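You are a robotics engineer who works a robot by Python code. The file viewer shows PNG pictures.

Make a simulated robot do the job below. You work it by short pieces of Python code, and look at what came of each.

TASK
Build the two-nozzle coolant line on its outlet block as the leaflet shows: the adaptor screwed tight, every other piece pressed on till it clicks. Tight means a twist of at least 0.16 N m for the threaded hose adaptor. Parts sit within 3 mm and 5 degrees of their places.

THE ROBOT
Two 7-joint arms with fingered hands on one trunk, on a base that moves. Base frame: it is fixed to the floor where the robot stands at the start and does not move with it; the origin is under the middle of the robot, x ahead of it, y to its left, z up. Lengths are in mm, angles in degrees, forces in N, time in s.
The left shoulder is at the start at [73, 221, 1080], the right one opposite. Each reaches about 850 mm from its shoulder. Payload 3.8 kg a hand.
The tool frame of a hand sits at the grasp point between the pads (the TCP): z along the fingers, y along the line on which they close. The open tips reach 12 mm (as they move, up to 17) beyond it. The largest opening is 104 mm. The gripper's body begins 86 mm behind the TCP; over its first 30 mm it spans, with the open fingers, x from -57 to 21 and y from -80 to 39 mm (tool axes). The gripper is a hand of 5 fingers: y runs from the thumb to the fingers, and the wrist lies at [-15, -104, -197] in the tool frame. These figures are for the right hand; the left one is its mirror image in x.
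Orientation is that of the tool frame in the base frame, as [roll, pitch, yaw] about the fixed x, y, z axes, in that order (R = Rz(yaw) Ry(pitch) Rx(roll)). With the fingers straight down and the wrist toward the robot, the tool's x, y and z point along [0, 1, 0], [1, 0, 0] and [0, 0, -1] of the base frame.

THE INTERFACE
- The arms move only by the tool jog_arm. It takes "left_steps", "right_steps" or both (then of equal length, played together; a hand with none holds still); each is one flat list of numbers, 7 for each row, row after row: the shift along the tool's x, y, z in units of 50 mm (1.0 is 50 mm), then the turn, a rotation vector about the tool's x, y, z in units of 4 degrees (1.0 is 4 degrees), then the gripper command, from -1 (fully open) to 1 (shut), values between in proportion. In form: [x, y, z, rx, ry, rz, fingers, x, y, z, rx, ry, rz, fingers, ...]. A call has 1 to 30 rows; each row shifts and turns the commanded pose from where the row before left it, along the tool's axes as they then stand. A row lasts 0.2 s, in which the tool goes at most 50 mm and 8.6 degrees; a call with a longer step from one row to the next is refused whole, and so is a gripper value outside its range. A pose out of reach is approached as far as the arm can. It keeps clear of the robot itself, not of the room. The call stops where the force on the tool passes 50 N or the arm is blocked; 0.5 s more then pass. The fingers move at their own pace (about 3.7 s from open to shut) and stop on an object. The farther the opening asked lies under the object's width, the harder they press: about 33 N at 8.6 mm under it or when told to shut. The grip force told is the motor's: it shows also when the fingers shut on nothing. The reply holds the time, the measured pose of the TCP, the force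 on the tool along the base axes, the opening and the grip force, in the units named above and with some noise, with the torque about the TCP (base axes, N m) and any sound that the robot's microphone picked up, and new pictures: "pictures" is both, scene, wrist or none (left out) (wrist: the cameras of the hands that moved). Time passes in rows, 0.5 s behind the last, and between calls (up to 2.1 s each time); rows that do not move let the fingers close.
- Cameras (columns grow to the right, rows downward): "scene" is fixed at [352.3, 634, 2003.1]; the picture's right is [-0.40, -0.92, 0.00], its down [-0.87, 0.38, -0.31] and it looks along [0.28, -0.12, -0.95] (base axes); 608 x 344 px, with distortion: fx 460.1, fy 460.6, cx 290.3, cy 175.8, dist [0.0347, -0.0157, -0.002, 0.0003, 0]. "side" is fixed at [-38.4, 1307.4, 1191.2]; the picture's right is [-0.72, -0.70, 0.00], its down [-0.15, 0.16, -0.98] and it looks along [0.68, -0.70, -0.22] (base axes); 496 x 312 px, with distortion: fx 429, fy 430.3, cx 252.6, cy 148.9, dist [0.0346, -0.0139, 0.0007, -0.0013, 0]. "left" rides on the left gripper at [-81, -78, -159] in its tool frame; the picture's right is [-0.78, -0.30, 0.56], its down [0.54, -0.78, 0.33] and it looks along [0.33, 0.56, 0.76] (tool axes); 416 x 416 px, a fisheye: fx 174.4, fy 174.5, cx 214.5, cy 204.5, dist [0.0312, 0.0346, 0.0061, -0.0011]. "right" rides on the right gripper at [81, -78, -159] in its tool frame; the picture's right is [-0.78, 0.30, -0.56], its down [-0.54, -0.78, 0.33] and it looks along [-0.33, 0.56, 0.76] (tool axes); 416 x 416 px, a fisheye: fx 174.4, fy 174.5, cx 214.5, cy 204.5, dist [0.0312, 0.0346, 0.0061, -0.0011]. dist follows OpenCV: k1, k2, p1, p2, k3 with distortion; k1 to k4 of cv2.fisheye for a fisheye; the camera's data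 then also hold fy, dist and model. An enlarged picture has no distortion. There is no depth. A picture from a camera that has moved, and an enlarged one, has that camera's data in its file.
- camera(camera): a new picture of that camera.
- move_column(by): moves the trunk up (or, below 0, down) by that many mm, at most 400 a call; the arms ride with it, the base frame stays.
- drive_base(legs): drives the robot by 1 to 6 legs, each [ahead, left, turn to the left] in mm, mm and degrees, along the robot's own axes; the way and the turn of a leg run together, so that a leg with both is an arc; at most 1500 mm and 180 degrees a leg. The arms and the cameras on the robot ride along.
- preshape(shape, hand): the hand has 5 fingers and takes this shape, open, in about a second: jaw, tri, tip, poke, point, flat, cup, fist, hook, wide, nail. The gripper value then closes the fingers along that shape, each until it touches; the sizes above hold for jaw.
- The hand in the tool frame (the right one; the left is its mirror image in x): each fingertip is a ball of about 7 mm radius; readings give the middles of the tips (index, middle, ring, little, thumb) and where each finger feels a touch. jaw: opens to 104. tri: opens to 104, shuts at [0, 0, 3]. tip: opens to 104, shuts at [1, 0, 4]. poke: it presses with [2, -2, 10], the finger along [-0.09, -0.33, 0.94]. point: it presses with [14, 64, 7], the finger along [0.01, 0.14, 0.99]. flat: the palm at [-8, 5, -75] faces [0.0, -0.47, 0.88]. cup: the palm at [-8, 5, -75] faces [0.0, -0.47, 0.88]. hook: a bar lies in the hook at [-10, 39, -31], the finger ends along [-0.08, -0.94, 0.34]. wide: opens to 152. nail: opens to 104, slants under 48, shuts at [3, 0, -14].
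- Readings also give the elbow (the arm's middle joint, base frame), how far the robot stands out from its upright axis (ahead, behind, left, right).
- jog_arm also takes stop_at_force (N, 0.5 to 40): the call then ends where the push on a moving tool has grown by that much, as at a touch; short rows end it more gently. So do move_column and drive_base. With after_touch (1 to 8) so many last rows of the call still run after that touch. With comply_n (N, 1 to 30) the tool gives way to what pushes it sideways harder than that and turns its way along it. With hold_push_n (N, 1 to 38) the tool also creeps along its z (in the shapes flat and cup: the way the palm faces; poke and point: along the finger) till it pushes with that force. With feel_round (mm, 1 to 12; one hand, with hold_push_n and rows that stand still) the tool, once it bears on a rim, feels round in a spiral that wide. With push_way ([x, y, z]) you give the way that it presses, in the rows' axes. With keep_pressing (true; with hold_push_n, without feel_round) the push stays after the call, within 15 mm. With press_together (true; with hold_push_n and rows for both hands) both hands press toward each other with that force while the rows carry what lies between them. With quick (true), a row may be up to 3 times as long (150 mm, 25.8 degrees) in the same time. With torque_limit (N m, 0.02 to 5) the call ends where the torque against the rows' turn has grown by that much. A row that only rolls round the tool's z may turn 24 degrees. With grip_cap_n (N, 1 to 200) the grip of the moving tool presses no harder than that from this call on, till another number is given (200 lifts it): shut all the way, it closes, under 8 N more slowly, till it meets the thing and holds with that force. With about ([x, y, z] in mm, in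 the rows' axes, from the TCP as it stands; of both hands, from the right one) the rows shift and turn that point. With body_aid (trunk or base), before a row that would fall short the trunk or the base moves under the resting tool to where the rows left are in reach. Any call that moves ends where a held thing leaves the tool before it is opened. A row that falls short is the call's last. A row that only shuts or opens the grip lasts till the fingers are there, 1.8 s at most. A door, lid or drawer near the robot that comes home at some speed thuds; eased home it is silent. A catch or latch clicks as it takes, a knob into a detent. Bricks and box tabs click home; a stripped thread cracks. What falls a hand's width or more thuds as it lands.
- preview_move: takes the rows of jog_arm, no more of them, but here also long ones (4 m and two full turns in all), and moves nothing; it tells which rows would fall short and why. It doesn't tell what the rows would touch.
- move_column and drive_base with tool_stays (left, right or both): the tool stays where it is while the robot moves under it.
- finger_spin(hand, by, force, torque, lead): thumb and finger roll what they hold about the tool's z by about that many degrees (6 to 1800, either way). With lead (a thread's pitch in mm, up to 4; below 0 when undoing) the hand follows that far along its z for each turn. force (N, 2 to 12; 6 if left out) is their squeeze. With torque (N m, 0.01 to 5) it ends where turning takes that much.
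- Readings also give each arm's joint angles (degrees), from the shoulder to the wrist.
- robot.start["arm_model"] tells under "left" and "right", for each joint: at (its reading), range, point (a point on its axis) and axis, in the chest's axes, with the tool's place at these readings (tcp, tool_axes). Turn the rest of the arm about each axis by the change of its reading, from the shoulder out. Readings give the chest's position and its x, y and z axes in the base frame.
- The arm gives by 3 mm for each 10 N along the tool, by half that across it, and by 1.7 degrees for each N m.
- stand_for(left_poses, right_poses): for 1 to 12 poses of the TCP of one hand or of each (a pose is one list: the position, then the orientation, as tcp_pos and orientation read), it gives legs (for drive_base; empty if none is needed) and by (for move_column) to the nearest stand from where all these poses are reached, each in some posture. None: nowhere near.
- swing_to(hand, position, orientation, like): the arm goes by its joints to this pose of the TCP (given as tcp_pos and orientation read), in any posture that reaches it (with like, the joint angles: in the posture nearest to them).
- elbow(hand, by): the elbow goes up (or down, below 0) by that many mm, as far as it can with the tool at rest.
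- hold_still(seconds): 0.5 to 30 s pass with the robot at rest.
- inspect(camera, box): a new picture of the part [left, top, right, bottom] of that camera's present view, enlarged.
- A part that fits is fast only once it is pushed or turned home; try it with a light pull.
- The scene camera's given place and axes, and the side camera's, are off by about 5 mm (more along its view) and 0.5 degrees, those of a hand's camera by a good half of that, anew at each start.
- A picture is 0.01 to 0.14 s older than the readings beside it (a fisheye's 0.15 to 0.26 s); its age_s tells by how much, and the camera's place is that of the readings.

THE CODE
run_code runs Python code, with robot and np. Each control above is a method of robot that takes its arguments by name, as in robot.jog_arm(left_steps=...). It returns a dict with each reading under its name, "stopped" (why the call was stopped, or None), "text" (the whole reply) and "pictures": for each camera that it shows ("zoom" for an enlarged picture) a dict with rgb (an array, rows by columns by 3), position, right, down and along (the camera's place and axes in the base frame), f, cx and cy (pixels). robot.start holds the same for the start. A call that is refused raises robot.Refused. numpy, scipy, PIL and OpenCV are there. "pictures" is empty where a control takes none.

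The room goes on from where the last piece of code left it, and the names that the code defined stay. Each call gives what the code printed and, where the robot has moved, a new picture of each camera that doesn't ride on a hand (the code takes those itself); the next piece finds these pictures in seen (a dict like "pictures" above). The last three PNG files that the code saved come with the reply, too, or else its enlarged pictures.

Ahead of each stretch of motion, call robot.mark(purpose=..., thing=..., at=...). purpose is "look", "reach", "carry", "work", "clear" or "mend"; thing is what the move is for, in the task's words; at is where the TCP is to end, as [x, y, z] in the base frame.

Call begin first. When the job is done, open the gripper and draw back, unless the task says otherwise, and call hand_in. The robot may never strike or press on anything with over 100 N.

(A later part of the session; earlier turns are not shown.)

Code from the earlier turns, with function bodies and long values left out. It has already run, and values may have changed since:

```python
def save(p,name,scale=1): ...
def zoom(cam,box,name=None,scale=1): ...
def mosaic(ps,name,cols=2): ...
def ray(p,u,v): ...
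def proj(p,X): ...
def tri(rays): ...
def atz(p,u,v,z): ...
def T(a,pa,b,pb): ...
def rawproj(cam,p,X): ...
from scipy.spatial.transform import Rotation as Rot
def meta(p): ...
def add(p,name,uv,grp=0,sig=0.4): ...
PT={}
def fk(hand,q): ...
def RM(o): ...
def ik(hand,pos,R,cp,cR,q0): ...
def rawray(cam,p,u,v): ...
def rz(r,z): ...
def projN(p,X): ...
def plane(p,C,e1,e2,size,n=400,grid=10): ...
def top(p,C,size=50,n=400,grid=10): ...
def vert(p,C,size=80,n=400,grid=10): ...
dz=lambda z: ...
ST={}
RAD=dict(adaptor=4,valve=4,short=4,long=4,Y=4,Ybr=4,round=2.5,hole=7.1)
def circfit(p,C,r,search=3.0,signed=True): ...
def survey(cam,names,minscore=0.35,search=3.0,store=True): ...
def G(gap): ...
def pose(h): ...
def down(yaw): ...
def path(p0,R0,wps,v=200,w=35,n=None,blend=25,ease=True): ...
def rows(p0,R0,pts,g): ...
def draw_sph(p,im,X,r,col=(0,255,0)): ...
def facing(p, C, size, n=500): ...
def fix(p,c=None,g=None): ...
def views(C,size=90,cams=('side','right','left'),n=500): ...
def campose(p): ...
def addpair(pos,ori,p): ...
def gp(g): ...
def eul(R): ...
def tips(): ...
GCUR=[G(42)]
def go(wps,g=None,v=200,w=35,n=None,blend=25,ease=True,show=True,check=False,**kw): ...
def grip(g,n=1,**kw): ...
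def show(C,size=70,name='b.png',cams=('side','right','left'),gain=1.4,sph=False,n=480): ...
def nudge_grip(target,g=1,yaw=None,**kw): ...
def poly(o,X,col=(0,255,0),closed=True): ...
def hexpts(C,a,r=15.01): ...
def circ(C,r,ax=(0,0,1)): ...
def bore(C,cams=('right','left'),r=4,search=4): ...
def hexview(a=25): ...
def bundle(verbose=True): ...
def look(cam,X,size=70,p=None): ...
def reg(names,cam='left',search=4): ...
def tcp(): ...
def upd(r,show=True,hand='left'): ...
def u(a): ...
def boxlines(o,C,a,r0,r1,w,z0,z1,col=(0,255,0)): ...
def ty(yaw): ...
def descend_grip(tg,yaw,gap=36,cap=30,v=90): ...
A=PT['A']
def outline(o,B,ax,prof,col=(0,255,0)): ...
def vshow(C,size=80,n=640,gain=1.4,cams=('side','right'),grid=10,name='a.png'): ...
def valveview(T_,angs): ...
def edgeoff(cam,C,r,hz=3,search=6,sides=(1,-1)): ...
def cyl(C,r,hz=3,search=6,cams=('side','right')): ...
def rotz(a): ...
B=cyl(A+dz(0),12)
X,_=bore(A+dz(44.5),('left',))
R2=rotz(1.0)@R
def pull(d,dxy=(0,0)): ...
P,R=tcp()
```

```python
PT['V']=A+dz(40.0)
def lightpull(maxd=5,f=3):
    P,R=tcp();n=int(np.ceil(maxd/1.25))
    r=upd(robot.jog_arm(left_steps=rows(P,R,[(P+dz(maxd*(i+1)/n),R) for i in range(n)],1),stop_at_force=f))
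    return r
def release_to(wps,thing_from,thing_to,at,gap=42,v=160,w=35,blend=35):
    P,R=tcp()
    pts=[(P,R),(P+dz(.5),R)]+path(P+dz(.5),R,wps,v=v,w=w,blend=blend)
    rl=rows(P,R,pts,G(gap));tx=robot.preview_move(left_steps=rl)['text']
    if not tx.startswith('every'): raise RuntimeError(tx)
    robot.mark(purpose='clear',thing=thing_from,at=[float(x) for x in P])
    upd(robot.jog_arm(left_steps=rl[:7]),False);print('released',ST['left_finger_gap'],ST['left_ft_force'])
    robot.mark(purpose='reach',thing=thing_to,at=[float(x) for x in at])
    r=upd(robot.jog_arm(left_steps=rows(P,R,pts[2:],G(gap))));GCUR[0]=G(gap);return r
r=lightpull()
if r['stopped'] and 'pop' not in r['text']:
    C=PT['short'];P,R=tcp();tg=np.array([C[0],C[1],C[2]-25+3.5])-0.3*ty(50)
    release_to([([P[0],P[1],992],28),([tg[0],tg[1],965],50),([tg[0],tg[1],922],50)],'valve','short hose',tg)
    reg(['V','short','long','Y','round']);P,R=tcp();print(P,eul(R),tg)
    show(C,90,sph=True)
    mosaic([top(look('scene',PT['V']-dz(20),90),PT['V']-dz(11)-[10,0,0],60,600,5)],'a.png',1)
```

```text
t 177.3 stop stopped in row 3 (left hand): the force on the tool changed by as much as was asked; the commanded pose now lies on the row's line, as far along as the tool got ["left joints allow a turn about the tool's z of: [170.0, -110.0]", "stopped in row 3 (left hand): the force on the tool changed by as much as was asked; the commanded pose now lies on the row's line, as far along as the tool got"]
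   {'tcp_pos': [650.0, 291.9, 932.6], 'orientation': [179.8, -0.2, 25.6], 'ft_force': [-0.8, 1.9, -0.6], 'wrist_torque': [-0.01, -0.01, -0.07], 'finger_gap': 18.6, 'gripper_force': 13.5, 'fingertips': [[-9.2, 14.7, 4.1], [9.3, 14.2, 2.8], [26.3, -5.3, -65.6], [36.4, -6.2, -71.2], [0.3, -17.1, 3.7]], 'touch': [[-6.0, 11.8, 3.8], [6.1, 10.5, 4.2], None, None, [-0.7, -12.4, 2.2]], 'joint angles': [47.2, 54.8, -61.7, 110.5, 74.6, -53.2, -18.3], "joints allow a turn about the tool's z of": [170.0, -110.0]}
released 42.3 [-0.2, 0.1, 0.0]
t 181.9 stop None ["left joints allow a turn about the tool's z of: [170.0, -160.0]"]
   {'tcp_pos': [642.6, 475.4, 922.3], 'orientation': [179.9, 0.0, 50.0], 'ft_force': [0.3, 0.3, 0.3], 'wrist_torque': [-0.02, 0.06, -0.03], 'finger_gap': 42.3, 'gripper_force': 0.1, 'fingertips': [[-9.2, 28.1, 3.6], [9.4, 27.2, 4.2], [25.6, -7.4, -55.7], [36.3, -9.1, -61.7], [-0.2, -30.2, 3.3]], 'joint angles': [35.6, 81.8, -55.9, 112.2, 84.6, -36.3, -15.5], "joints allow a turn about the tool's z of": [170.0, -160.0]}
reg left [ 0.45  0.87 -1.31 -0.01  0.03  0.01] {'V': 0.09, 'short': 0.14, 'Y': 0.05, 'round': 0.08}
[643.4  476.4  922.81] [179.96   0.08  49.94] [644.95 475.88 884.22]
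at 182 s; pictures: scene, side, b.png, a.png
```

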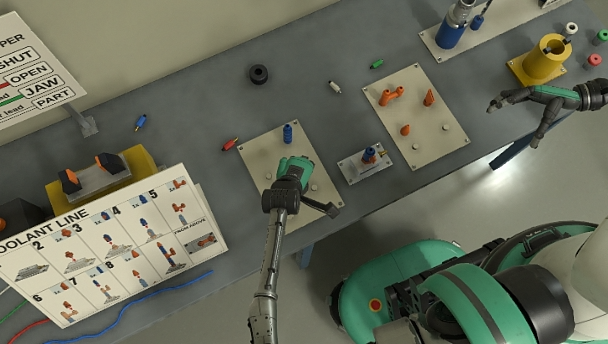

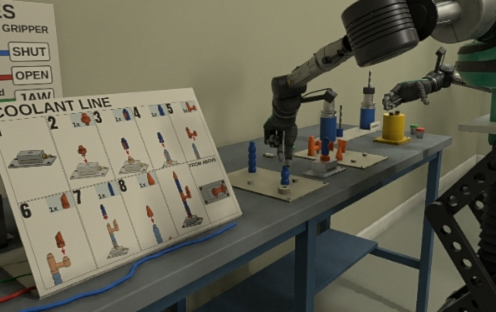

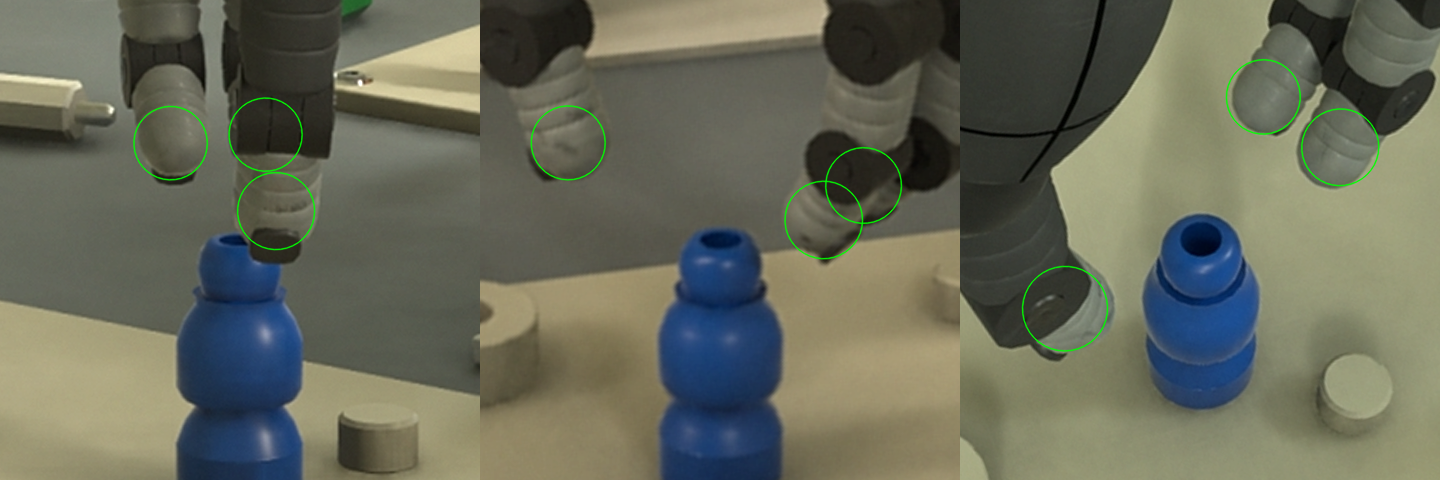

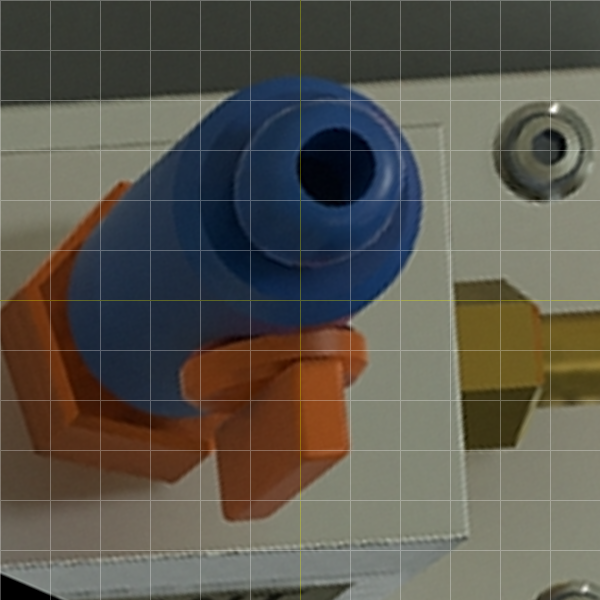

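```python
descend_grip(tg,50,cap=13)
reg(['V','long','Y','round']);P,R=tcp();print(P,eul(R))
show(C-dz(25),80,sph=True);
```

```text
t 185.3 stop None ["left joints allow a turn about the tool's z of: [170.0, 0.0]"]
   {'tcp_pos': [644.0, 475.5, 882.8], 'orientation': [179.8, -0.1, 50.0], 'ft_force': [0.6, 0.2, 0.5], 'mean force': [0.18, -0.07, 0.16], 'wrist_torque': [-0.01, -0.02, -0.03], 'finger_gap': 17.0, 'gripper_force': 9.0, 'fingertips': [[-8.9, 13.4, 2.2], [8.3, 13.7, 4.0], [25.2, -6.8, -61.6], [36.0, -6.7, -67.3], [-1.4, -17.0, 3.5]], 'touch': [[-5.3, 9.7, 3.6], [5.7, 9.1, 4.4], None, None, [-0.6, -11.6, 2.9]], 'joint angles': [33.1, 77.9, -57.7, 107.8, 82.1, -32.9, -17.2], "joints allow a turn about the tool's z of": [170.0, 0.0]}
reg left [ 0.   -0.21  0.35 -0.02  0.    0.01] {'V': 0.05, 'long': 0.05, 'Y': 0.01, 'round': 0.06}
[644.38 476.42 883.75] [179.96   0.    49.95]
at 185 s; pictures: scene, side, b.png
```

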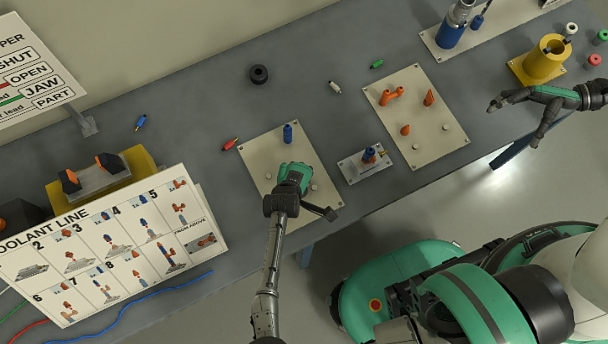

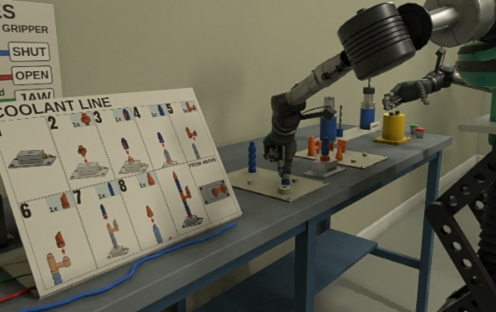

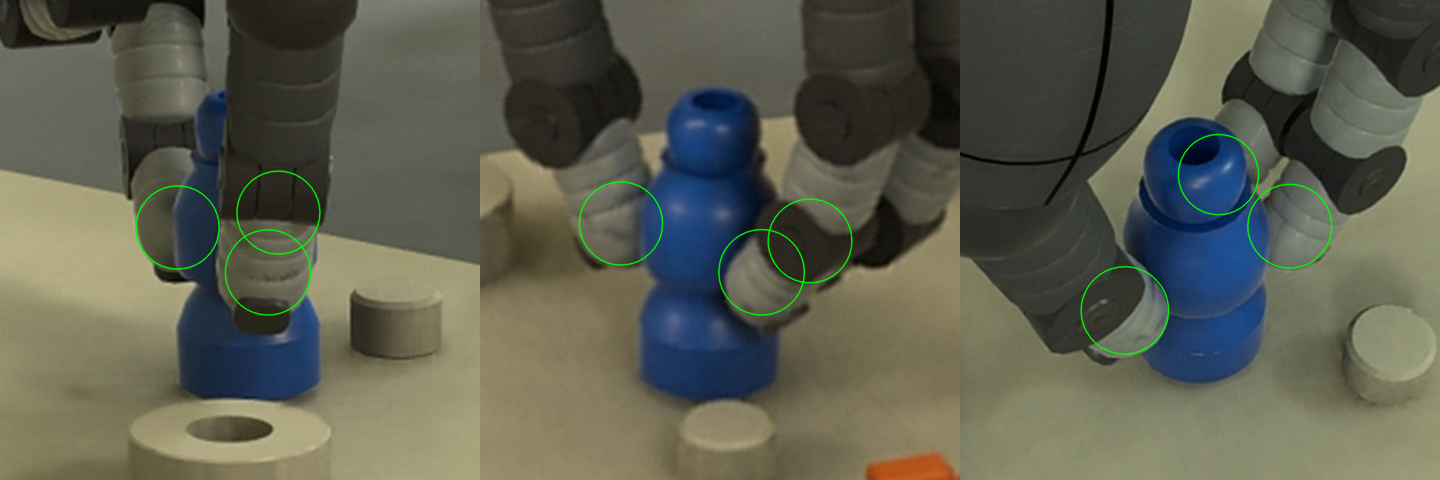

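```python
Vt=PT['V'];t=np.array([Vt[0]+0.9,Vt[1]+0.5,987])
robot.mark(purpose='carry',thing='short hose',at=[float(t[0]),float(t[1]),971])
go([([P[0],P[1],925],None),([P[0]+1,400,1002],None),([t[0],t[1],1005],50),(t,50)],v=140,blend=28,check=True)
reg(['long','Y','Ybr','round']);reg(['long','Y','Ybr'],'right');P,R=tcp();print(P,eul(R))
B=cyl(Vt+dz(10),12);print('socket',B-Vt,'valve',cyl(Vt-dz(45),12)-Vt)
vshow(Vt+dz(20),96,768)
```

```text
t 188.1 stop None ["left joints allow a turn about the tool's z of: [190.0, -140.0]"]
   {'tcp_pos': [650.7, 290.2, 987.7], 'orientation': [179.9, -0.1, 50.0], 'ft_force': [-0.1, 0.5, -0.2], 'wrist_torque': [0.02, 0.0, 0.0], 'finger_gap': 15.5, 'gripper_force': 9.3, 'fingertips': [[-9.0, 13.8, 5.0], [9.4, 12.7, 4.4], [25.1, -3.8, -64.2], [37.0, -5.4, -70.8], [0.2, -17.5, 3.1]], 'touch': [[-5.9, 10.5, 3.6], [6.0, 9.0, 4.3], None, None, [-0.4, -11.9, 3.1]], 'joint angles': [49.0, 56.5, -58.6, 122.2, 55.6, -61.4, 20.6], "joints allow a turn about the tool's z of": [190.0, -140.0]}
   tcp [650.56 290.06 987.29] [179.94  -0.04  49.97] aim [649.08 292.87 987.  ]
reg left [-1.87 -0.82 -0.09  0.05 -0.08 -0.03] {'Ybr': 0.1, 'round': 0.04}
reg right [ 0.23 -0.33  0.4  -0.06  0.05 -0.  ] {'Y': 0.03, 'Ybr': 0.04}
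[652.16 289.91 988.43] [179.9   -0.01  49.97]
   offs [np.float64(-0.05), np.float64(2.65)]
   offs [np.float64(-0.05), np.float64(0.25)]
socket [ 1.97 -2.36 10.  ] valve [  0.14  -0.21 -45.  ]
at 188 s; pictures: scene, side, a.png
```

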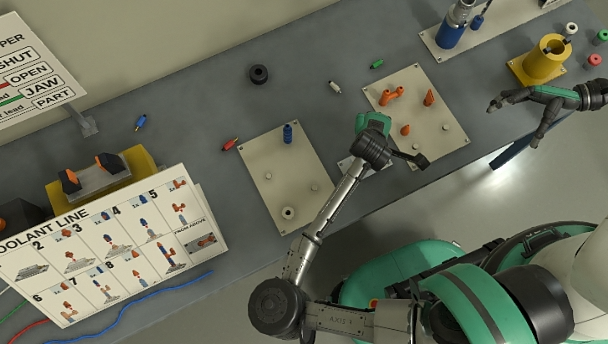

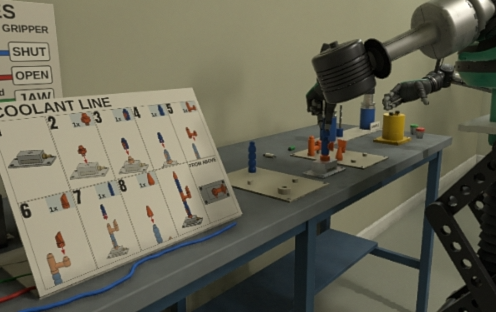

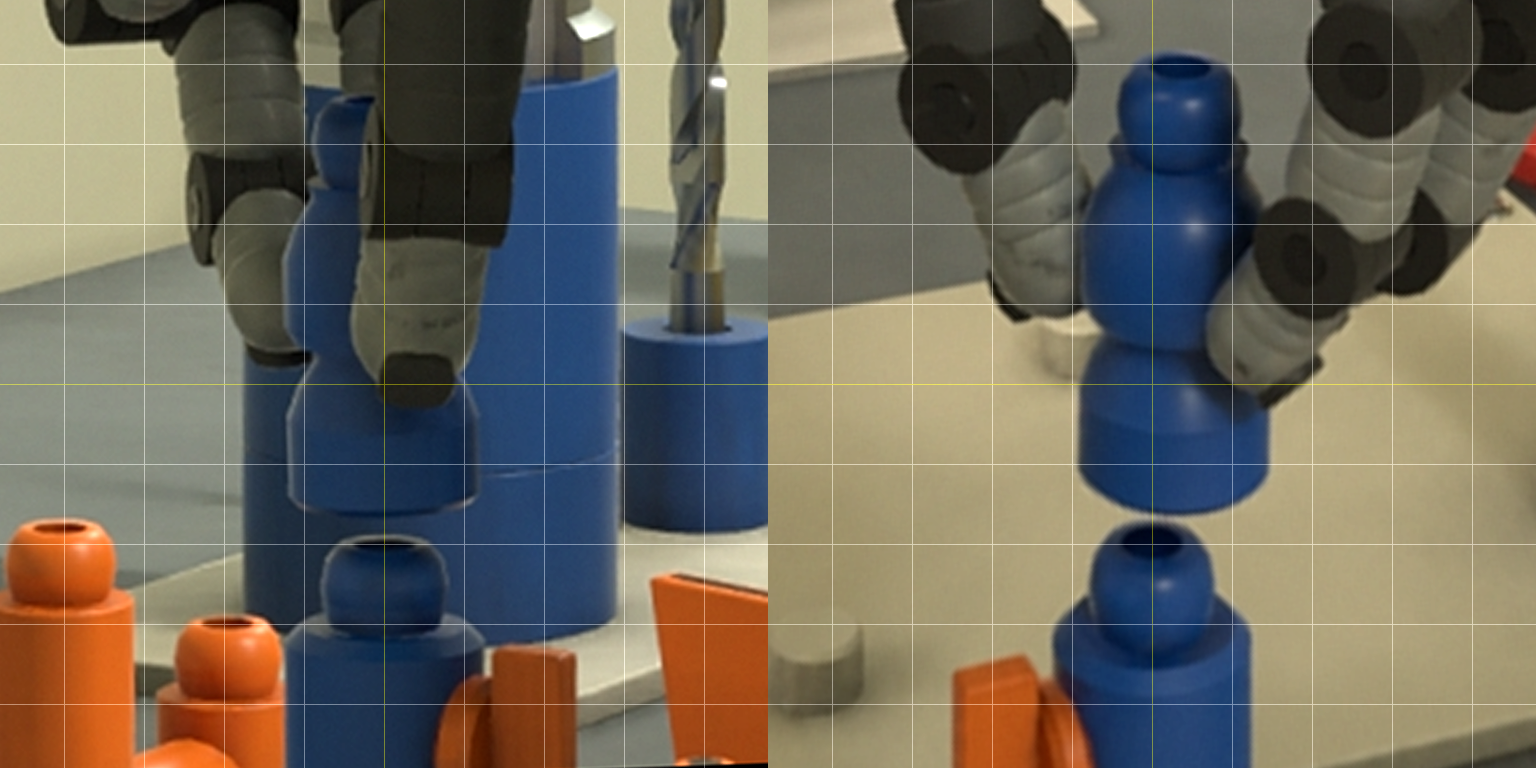

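```python
def press(dxy,gap,thing,yawc=0,extra=5.5,f=12,tilt=None,v=11):
    P,R=tcp();R2=rotz(yawc)@R
    if tilt is not None: R2=tilt@R2
    robot.mark(purpose='work',thing=thing,at=[float(P[0]+dxy[0]),float(P[1]+dxy[1]),float(P[2]-gap-10)])
    return go([(P+[dxy[0],dxy[1],-max(gap-3,0.8)],R2),(P+[dxy[0],dxy[1],-gap-10-extra],R2)],v=v,w=10,ease=False,blend=0.5,stop_at_force=f)
r=press((-1.9,2.25),6,'short hose')
vshow(Vt+dz(10),96,768)
```

```text
t 190.6 stop None ["left joints allow a turn about the tool's z of: [190.0, -80.0]", 'heard: snap']
   {'tcp_pos': [648.5, 291.6, 971.0], 'orientation': [179.6, -0.2, 50.0], 'ft_force': [-0.5, -1.9, 8.6], 'wrist_torque': [-0.01, -0.04, -0.03], 'finger_gap': 15.7, 'gripper_force': 12.9, 'fingertips': [[-9.0, 13.8, 5.0], [8.5, 13.3, 3.0], [25.1, -3.8, -64.2], [37.0, -5.4, -70.8], [0.2, -17.5, 3.1]], 'touch': [[-5.8, 10.7, 3.8], [6.7, 9.6, 4.4], None, None, [-1.1, -11.5, 2.8]], 'joint angles': [46.9, 57.1, -59.2, 121.6, 53.8, -58.7, 20.1], "joints allow a turn about the tool's z of": [190.0, -80.0]}
   tcp [648.18 291.55 970.57] [179.55  -0.09  49.9 ] aim [650.26 292.16 966.93]
at 191 s; pictures: scene, side, a.png
```

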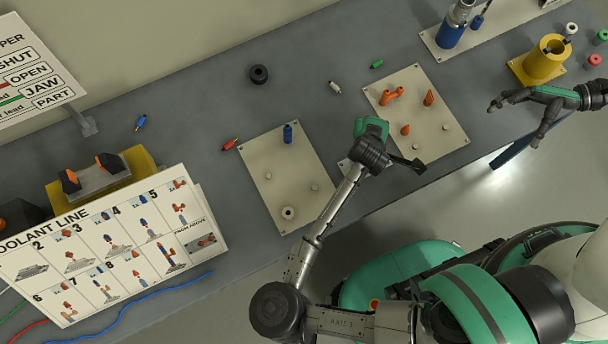

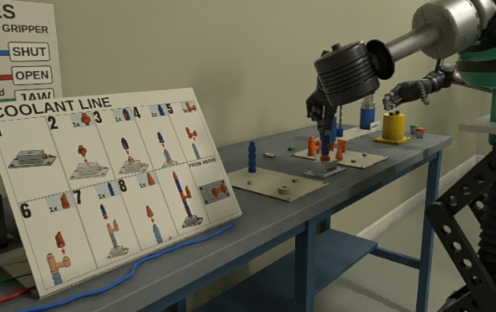

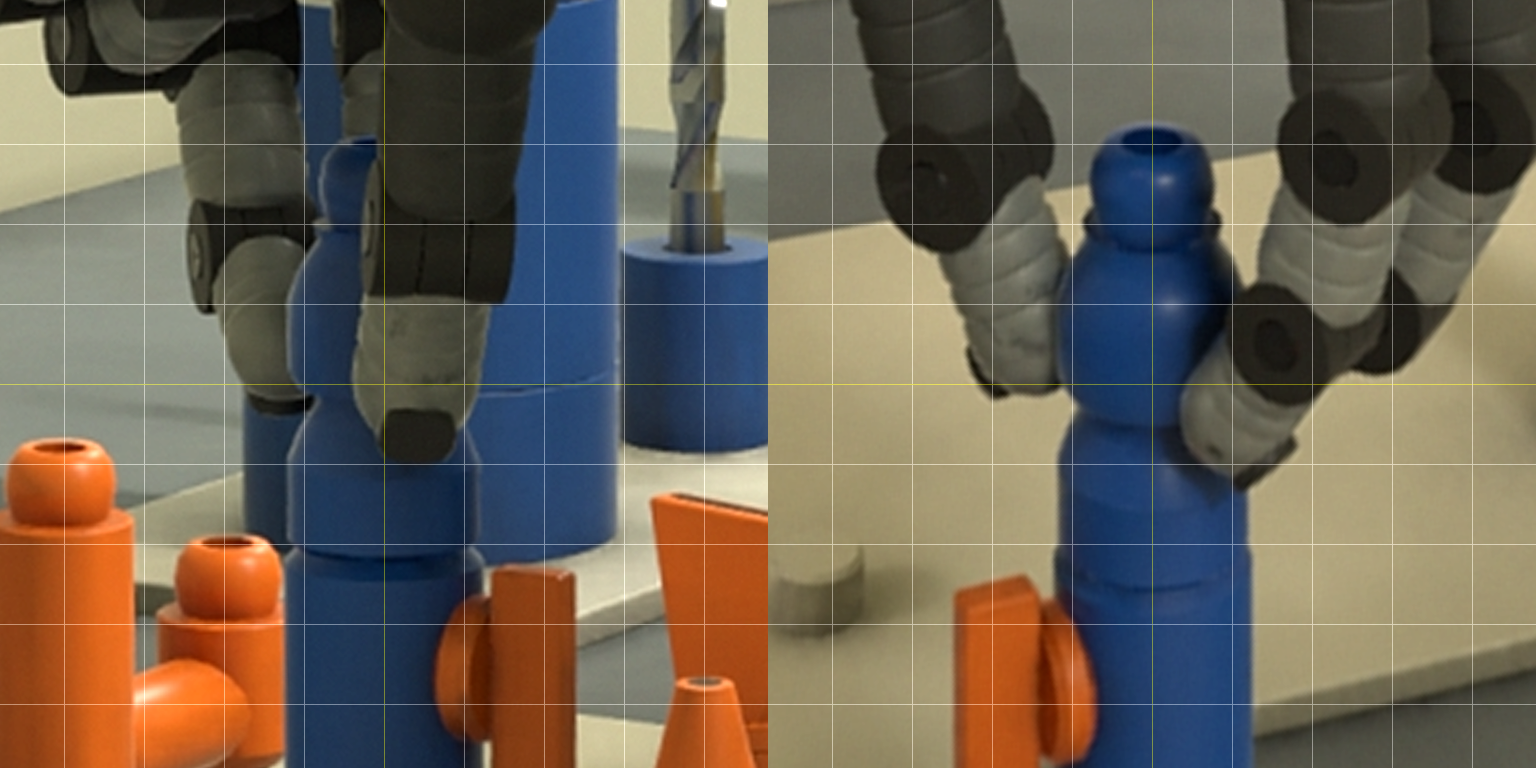

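```python
PT['S']=Vt+dz(40);RAD['S']=4
r=lightpull(9,10.5)
if (r['stopped'] or r['left_ft_force'][2]<-1.5) and 'pop' not in r['text']:
    reg(['S','long','Y','Ybr','round'])
    C=PT['Y'];P,R=tcp();tg=np.array([C[0],C[1],C[2]-24+3.5])
    release_to([([P[0],P[1],1035],53),([tg[0],tg[1],1005],75),([tg[0],tg[1],938],75)],'short hose','Y piece',tg,gap=40)
    reg(['S','long','Y','Ybr','round']);P,R=tcp();print(P,eul(R),tg,ST['left_elbow'])
    show(C,100,sph=True)
```

```text
t 192.5 stop None ["left joints allow a turn about the tool's z of: [190.0, -140.0]"]
   {'tcp_pos': [647.3, 291.9, 972.2], 'orientation': [-179.8, 0.1, 50.0], 'ft_force': [0.0, -3.2, -5.0], 'wrist_torque': [-0.04, 0.0, -0.02], 'finger_gap': 14.0, 'gripper_force': 12.7, 'fingertips': [[-8.8, 14.2, 4.1], [9.6, 12.9, 3.4], [25.1, -3.8, -64.2], [37.0, -5.4, -70.8], [0.2, -17.5, 3.1]], 'touch': [[-4.8, 11.6, 3.7], [5.4, 9.0, 4.3], None, None, [-0.8, -11.6, 3.6]], 'joint angles': [47.3, 57.0, -59.1, 121.7, 54.5, -59.5, 20.1], "joints allow a turn about the tool's z of": [190.0, -140.0]}
reg left [-0.14  0.47  0.11 -0.01 -0.06 -0.02] {'S': 0.18, 'Y': 0.14, 'Ybr': 0.06, 'round': 0.15}
released 38.5 [0.0, 0.7, -0.1]
t 197.9 stop None ["left joints allow a turn about the tool's z of: [90.0, -90.0]"]
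   {'tcp_pos': [787.5, 172.3, 939.7], 'orientation': [179.9, -0.1, 75.0], 'ft_force': [0.2, 0.0, 0.2], 'wrist_torque': [0.0, -0.03, 0.0], 'finger_gap': 38.5, 'gripper_force': 0.1, 'fingertips': [[-8.9, 27.5, 3.8], [8.0, 26.4, 4.7], [25.6, -7.3, -55.3], [37.4, -8.2, -62.9], [0.4, -27.9, 2.8]], 'joint angles': [58.0, 18.8, -66.5, 82.7, 31.6, -67.8, 44.3], "joints allow a turn about the tool's z of": [90.0, -90.0]}
reg left [-0.41  1.88 -0.7  -0.04 -0.    0.03] {'Y': 0.04, 'Ybr': 0.05, 'round': 0.15}
[786.43 173.99 940.99] [179.9   -0.15  75.06] [786.3  171.6  901.31] [480.7, 469.0, 1121.5]
at 198 s; pictures: scene, side, b.png
```

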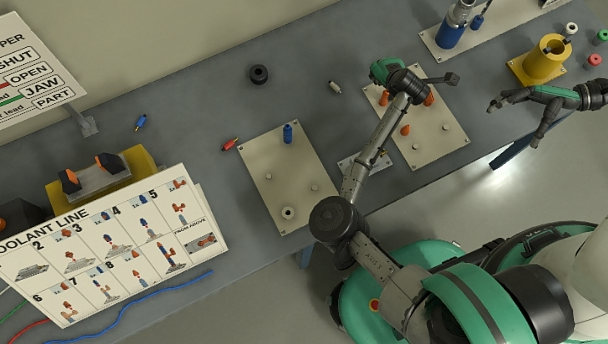

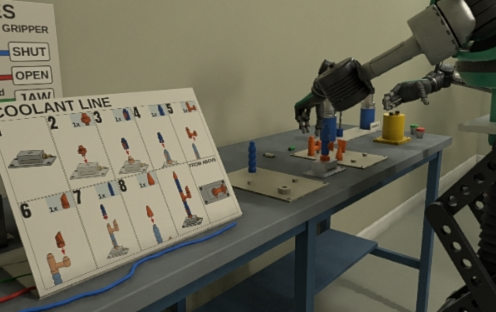

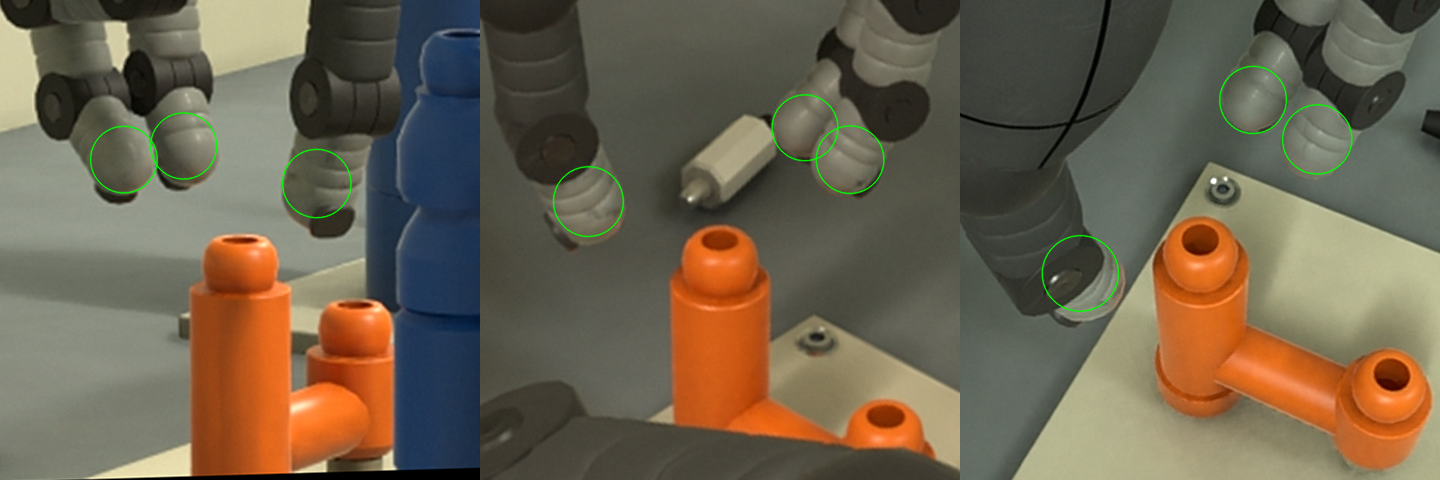

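```python
descend_grip(tg+0.6*ty(75)+[0,0.4,0.6],75,gap=33,cap=13)
reg(['S','long','round']);P,R=tcp();print(P,eul(R))
show(C-dz(30)-[0,15,0],100,sph=True);
```

```text
t 201.1 stop None ["left joints allow a turn about the tool's z of: [80.0, -80.0]"]
   {'tcp_pos': [786.3, 168.5, 901.4], 'orientation': [179.9, -0.1, 75.0], 'ft_force': [-0.7, 0.2, 0.5], 'mean force': [-0.02, -0.17, 0.23], 'wrist_torque': [-0.02, 0.01, 0.01], 'finger_gap': 13.9, 'gripper_force': 12.1, 'fingertips': [[-8.3, 12.6, 4.0], [8.7, 14.0, 2.6], [24.6, -7.4, -60.6], [36.1, -8.3, -67.0], [-0.7, -14.4, 2.7]], 'touch': [[-5.9, 7.8, 4.1], [7.6, 9.2, 3.2], None, None, [1.3, -10.0, 2.9]], 'joint angles': [55.3, 17.2, -67.7, 78.5, 28.8, -63.3, 44.7], "joints allow a turn about the tool's z of": [80.0, -80.0]}
reg left [-1.64  1.05 -0.07 -0.02 -0.03  0.03] {'round': 0.15}
[786.78 170.9  901.24] [179.97  -0.13  75.11]
at 201 s; pictures: scene, side, b.png
```

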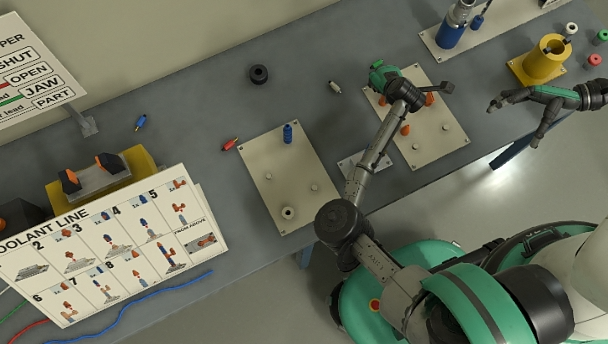

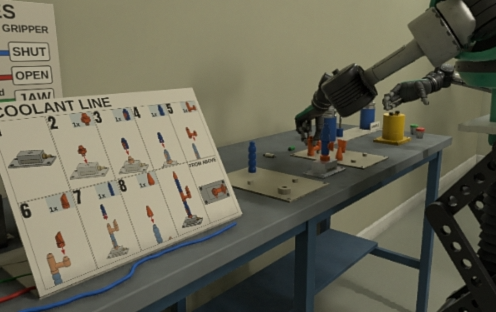

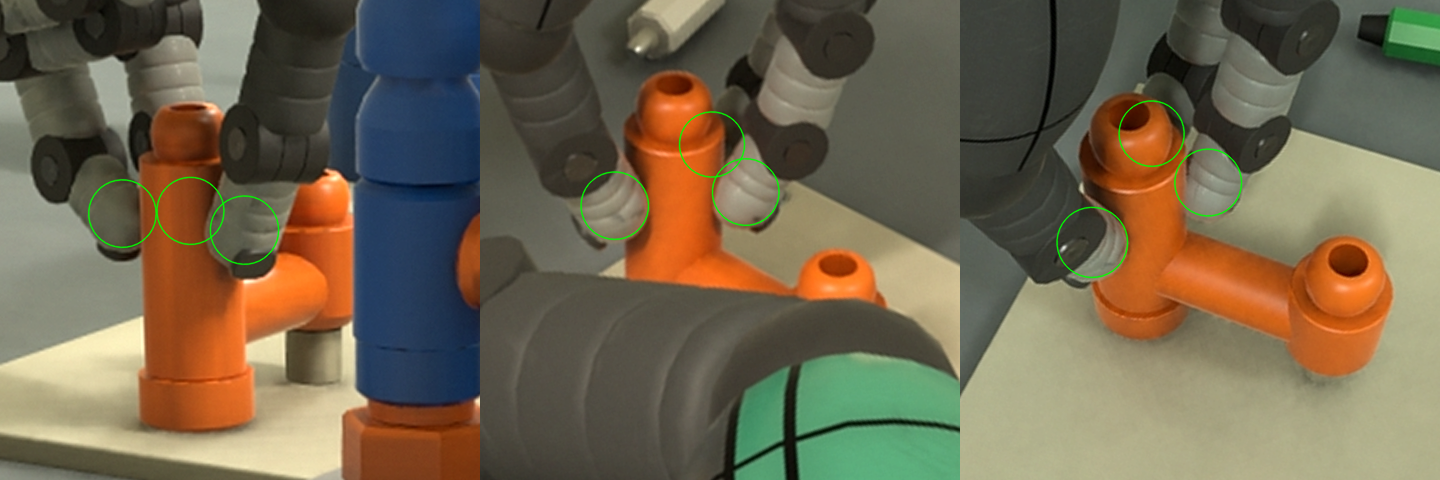

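```python
St=PT['S'];t=np.array([St[0]+0.3,St[1]-0.8,1046])
robot.mark(purpose='carry',thing='Y piece',at=[float(t[0]),float(t[1]),1029.5])
go([([P[0],P[1],950],None),([730,220,1060],None),([t[0],t[1],1064],75),(t,75)],v=140,blend=28,check=True)
reg(['long','round','S']);reg(['long','S'],'right');P,R=tcp();print(P,eul(R))
B=cyl(St+dz(11),12);print('socket',B-St,'short',cyl(St-dz(45),12)-St)
vshow(St+dz(25),128,768);show(St+dz(35)-[0,20,0],120);
```

```text
t 204.5 stop None ["left joints allow a turn about the tool's z of: [220.0, -110.0]"]
   {'tcp_pos': [647.2, 290.7, 1044.6], 'orientation': [-179.8, 0.3, 75.1], 'ft_force': [0.4, 0.5, -0.6], 'wrist_torque': [0.02, 0.0, -0.01], 'finger_gap': 12.6, 'gripper_force': 12.7, 'fingertips': [[-8.3, 12.6, 4.0], [9.0, 14.3, 3.2], [24.6, -4.8, -65.2], [37.1, -5.5, -70.0], [-0.7, -14.4, 2.7]], 'touch': [[-5.9, 7.6, 3.8], [7.0, 8.4, 3.0], None, None, [0.9, -9.8, 2.8]], 'joint angles': [52.0, 51.6, -53.6, 129.4, 44.6, -83.2, 50.1], "joints allow a turn about the tool's z of": [220.0, -110.0]}
   tcp [ 647.26  291.48 1044.68] [-179.79    0.31   75.09] aim [ 648.48  291.57 1046.  ]
reg left [-0.77  0.43  0.41 -0.02 -0.05  0.01] {'round': 0.09}
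reg right [ 0.45 -0.49  0.51 -0.06  0.04 -0.01] {'long': 0.08, 'S': 0.11}
[ 647.72  293.32 1044.79] [-179.79    0.28   75.1 ]
   offs [np.float64(-0.65), np.float64(-1.95)]
   offs [np.float64(-0.05), np.float64(0.15)]
socket [-1.19  2.82 11.  ] short [  0.07  -0.1  -45.  ]
at 205 s; pictures: scene, side, a.png, b.png
```

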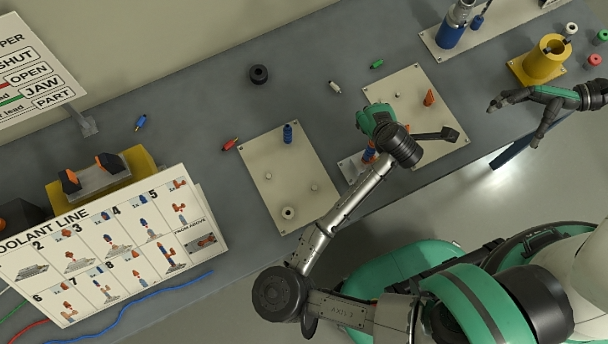

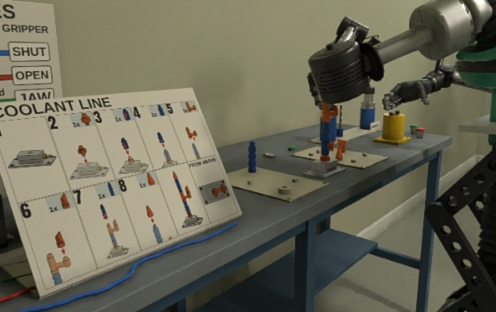

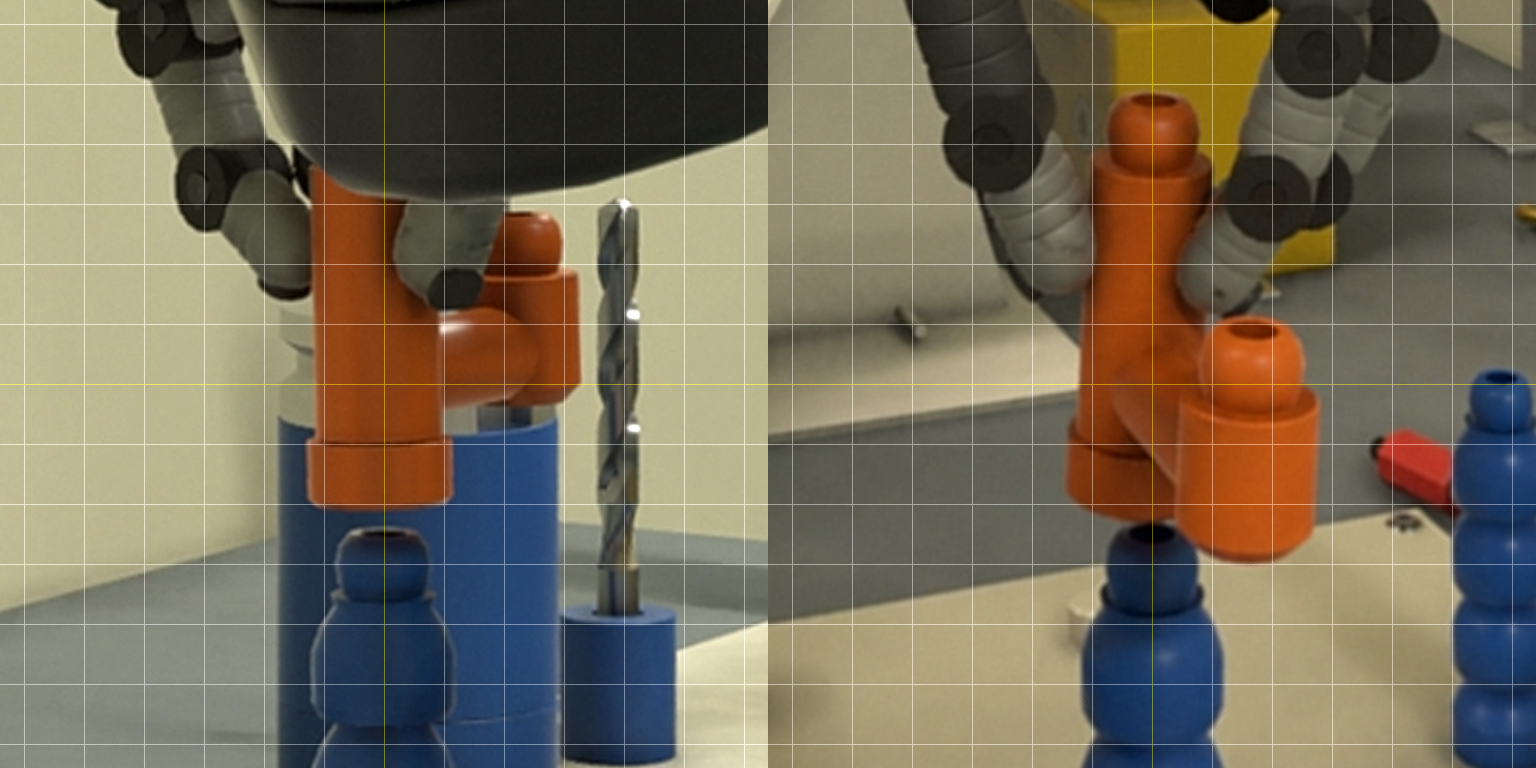

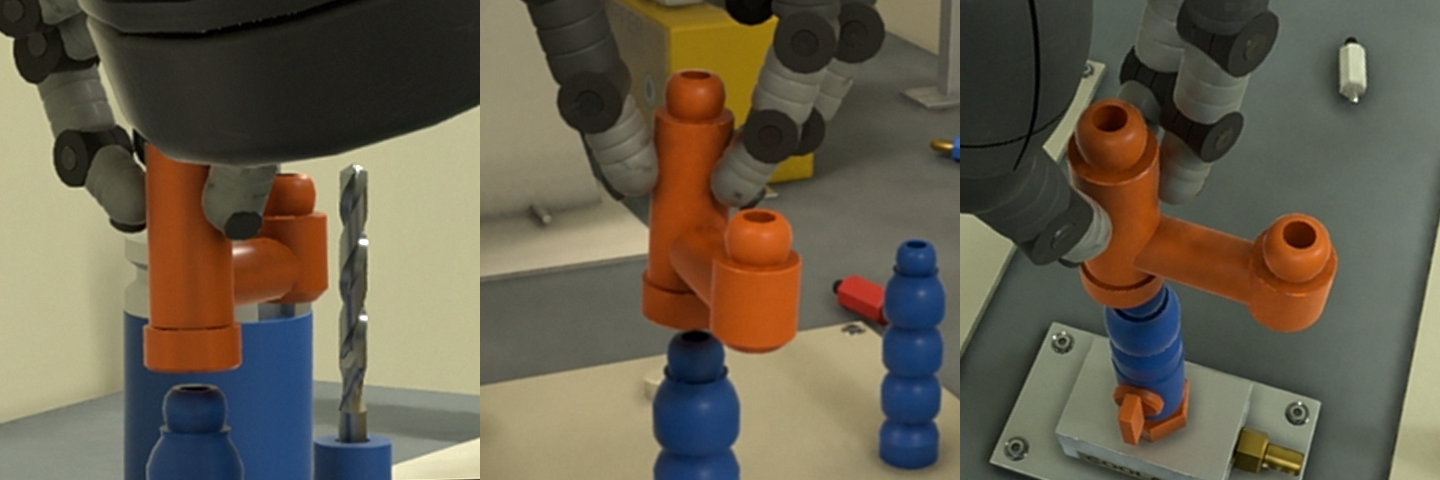

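```python
Yt,e1=bore(St+[1,1.5,71.5]);Yb,e2=bore(St+[4,-44.5,49.5],search=6)
print(Yt-St,e1,Yb-St,e2)
B=cyl(St+dz(10),12,hz=2);print(B-St)
ax=Yt-B;ax/=np.linalg.norm(ax);print('lean',np.degrees(ax[:2]))
d=Yb-Yt;h=d@ax;d=d-h*ax;print(h,np.linalg.norm(d),np.degrees(np.arctan2(d[1],d[0])))
print(edgeoff('side',St+dz(50),10.5,sides=(-1,),search=3),edgeoff('side',St+dz(20),10.5,sides=(-1,),search=3),edgeoff('right',St+dz(56),10.5,search=3),edgeoff('right',St+dz(11),12,sides=(-1,),search=4))
```

```text
right [ 649.28  294.67 1065.34] 0.38
   left [ 649.08  293.67 1065.34] 0.57
   right [ 649.28  246.67 1043.34] 0.42
   left [ 649.48  248.37 1043.34] 0.69
[ 0.71  1.17 71.81] [0.027455042814996056, 0.02745504281496515] [  1.74 -43.94  48.81] [0.009802131205115304, 0.00980213120520194]
   offs [np.float64(-0.65), np.float64(-2.05)]
[-1.26  2.92 10.  ]
lean [ 1.82 -1.62]
-21.666738616228777 45.771808080308645 -87.84458594474123
(np.float64(-1.5500000000000052), array([-0.83, -0.56])) (np.float64(-0.45000000000000906), array([-0.83, -0.56])) (np.float64(0.049999999999989164), array([ 0.95, -0.31])) (np.float64(-1.9500000000000073), array([ 0.95, -0.31]))
at 205 s; pictures: 807_zoom.png, 809_zoom.png, 811_zoom.png
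```

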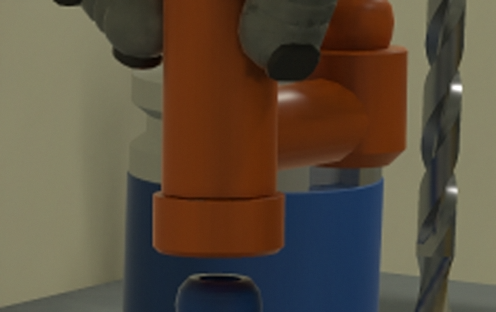

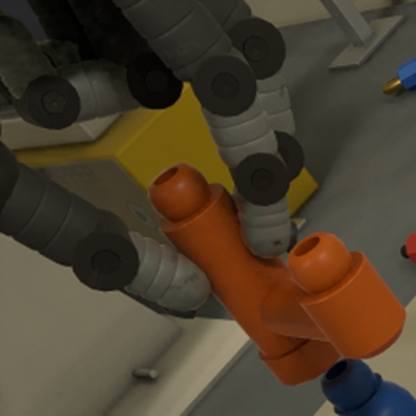

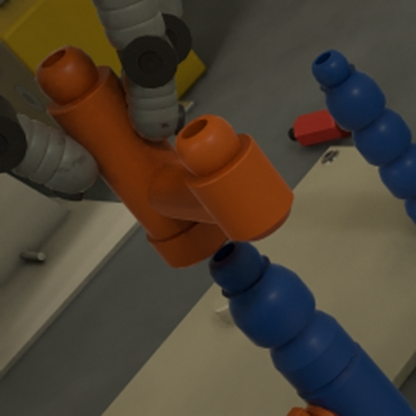

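```python
def untilt(tx,ty_):
    a=np.array([np.radians(tx),np.radians(ty_),1]);a/=np.linalg.norm(a);return Rot.from_rotvec(np.cross(a,[0,0,1.])).as_matrix()
R2=rotz(1.5)@untilt(2.2,-1.0)@R
go([(P+[-0.25,-2.3,-3],R2),(P+[-0.25,-2.3,-10],R2)],v=10,w=8,ease=False,blend=0.5,stop_at_force=4)
def ymeasure(h):
    reg(['long','round']);reg(['long'],'right')
    Yt,e1=bore(St+dz(h+66));Yb,e2=bore(St+[3,-46,h+44.3])
    B=cyl(St+dz(h+5),12,hz=2);print('top',Yt-St,e1,'br',Yb-St,e2,'sock',B-St,'short',cyl(St-dz(45),12)-St)
    ax=Yt-B;ax/=np.linalg.norm(ax);print('lean',np.degrees(ax[:2]))
    d=Yb-Yt;hh=d@ax;d=d-hh*ax;print(hh,np.linalg.norm(d),'heading',np.degrees(np.arctan2(d[1],d[0])))
ymeasure(-4.3);P,R=tcp();print(P,eul(R))
vshow(St+dz(20),128,768)
```

```text
t 206.0 stop None ["left joints allow a turn about the tool's z of: [220.0, -110.0]"]
   {'tcp_pos': [647.7, 289.1, 1035.4], 'orientation': [178.0, 0.7, 76.5], 'ft_force': [0.6, -0.4, -0.1], 'wrist_torque': [0.03, 0.01, -0.02], 'finger_gap': 12.9, 'gripper_force': 12.8, 'fingertips': [[-8.1, 11.0, 4.2], [9.9, 12.4, 2.4], [25.4, -4.2, -64.7], [37.1, -5.5, -70.0], [0.9, -14.4, 2.4]], 'touch': [[-6.5, 8.4, 4.1], [7.3, 8.8, 3.0], None, None, [1.2, -9.7, 2.7]], 'joint angles': [49.8, 52.0, -54.7, 130.6, 39.8, -81.3, 52.9], "joints allow a turn about the tool's z of": [220.0, -110.0]}
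   tcp [ 647.14  288.99 1035.16] [177.99   0.65  76.5 ] aim [ 647.47  291.02 1034.79]
reg left [-1.3  -0.75  0.46  0.03 -0.07 -0.02] {'round': 0.13}
reg right [ 0.33 -0.41  0.51 -0.07  0.03 -0.02] {'long': 0.01}
   right [ 650.58  296.17 1055.54] 0.4
   left [ 649.28  290.37 1055.54] 0.6
   right [ 652.68  247.77 1033.84] 0.43
   left [ 651.68  244.57 1033.84] 0.75
   offs [np.float64(-0.15), np.float64(1.05)]
   offs [np.float64(-0.05), np.float64(0.05)]
top [-0.  -2.8 63.6] [0.28143812141193797, 0.2814381214117335] br [  3.01 -47.92  41.22] [0.27749888614225116, 0.27749888614214635] sock [ 0.71 -1.05  0.7 ] short [ -0.   0. -45.]
lean [-0.65 -1.6 ]
-21.14413869736562 45.812896058426894 heading -86.53062810671248
[ 648.12  289.42 1035.72] [177.91   0.56  76.52]
at 206 s; pictures: scene, side, a.png
```

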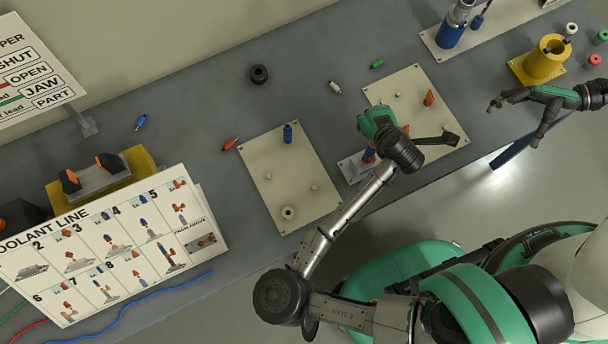

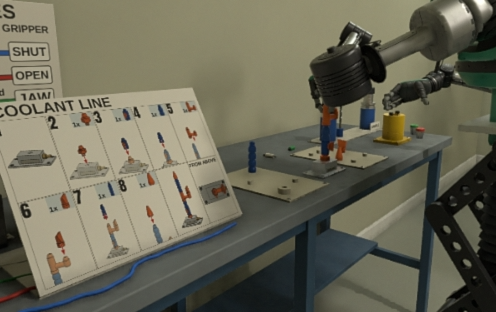

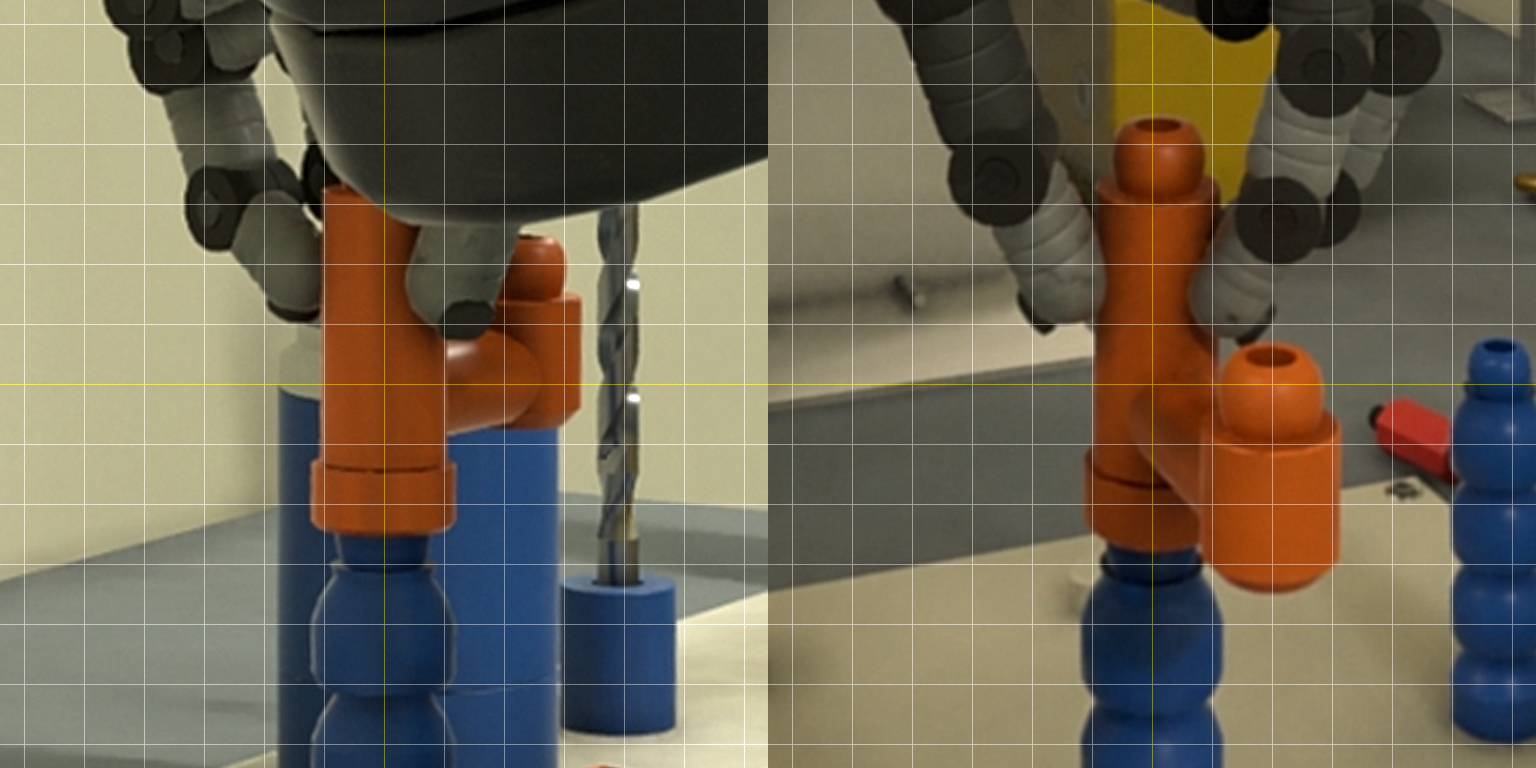

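```python
r=press((-0.5,1.0),-3.2,'Y piece',yawc=0.3,v=9)
ymeasure(-10);P,R=tcp();print(P,eul(R))
vshow(St+dz(20),128,768)
```

```text
t 208.1 stop None ["left joints allow a turn about the tool's z of: [220.0, -110.0]", 'heard: snap']
   {'tcp_pos': [649.6, 288.5, 1027.1], 'orientation': [177.3, 0.6, 76.8], 'ft_force': [-0.3, 0.5, 9.4], 'wrist_torque': [0.03, 0.02, 0.01], 'finger_gap': 13.4, 'gripper_force': 12.9, 'fingertips': [[-7.6, 10.8, 4.7], [9.9, 12.4, 2.4], [25.4, -4.2, -64.7], [37.1, -5.5, -70.0], [0.9, -14.4, 2.4]], 'touch': [[-6.0, 7.0, 3.2], [7.1, 9.3, 2.6], None, None, [0.5, -10.0, 3.0]], 'joint angles': [49.5, 52.6, -56.1, 130.6, 38.2, -79.7, 54.0], "joints allow a turn about the tool's z of": [220.0, -110.0]}
   tcp [ 648.43  288.9  1027.36] [177.35   0.66  76.79] aim [ 647.62  290.42 1023.42]
reg left [-0.91  0.07  0.43 -0.01 -0.05 -0.  ] {'round': 0.09}
reg right [-0.04 -0.32  0.46 -0.08 -0.01 -0.03] {'long': 0.04}
   right [ 648.38  292.27 1049.84] 0.4
   left [ 647.78  291.17 1049.84] 0.57
   right [ 649.88  245.17 1028.14] 0.44
   left [ 649.48  245.67 1028.14] 0.75
   offs [np.float64(0.05), np.float64(0.45)]
   offs [np.float64(-0.15), np.float64(0.15)]
top [-0.35 -1.28 56.27] [0.20390915166785065, 0.20390915166776918] br [  1.74 -46.67  33.98] [0.1830152865566728, 0.1830152865564233] sock [ 0.32 -0.64 -5.  ] short [  0.22   0.03 -45.  ]
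lean [-0.63 -0.6 ]
-21.842640922570993 45.65641846773981 heading -87.67016113838085
[ 647.97  290.2  1027.87] [177.37   0.67  76.81]
at 208 s; pictures: scene, side, a.png
```

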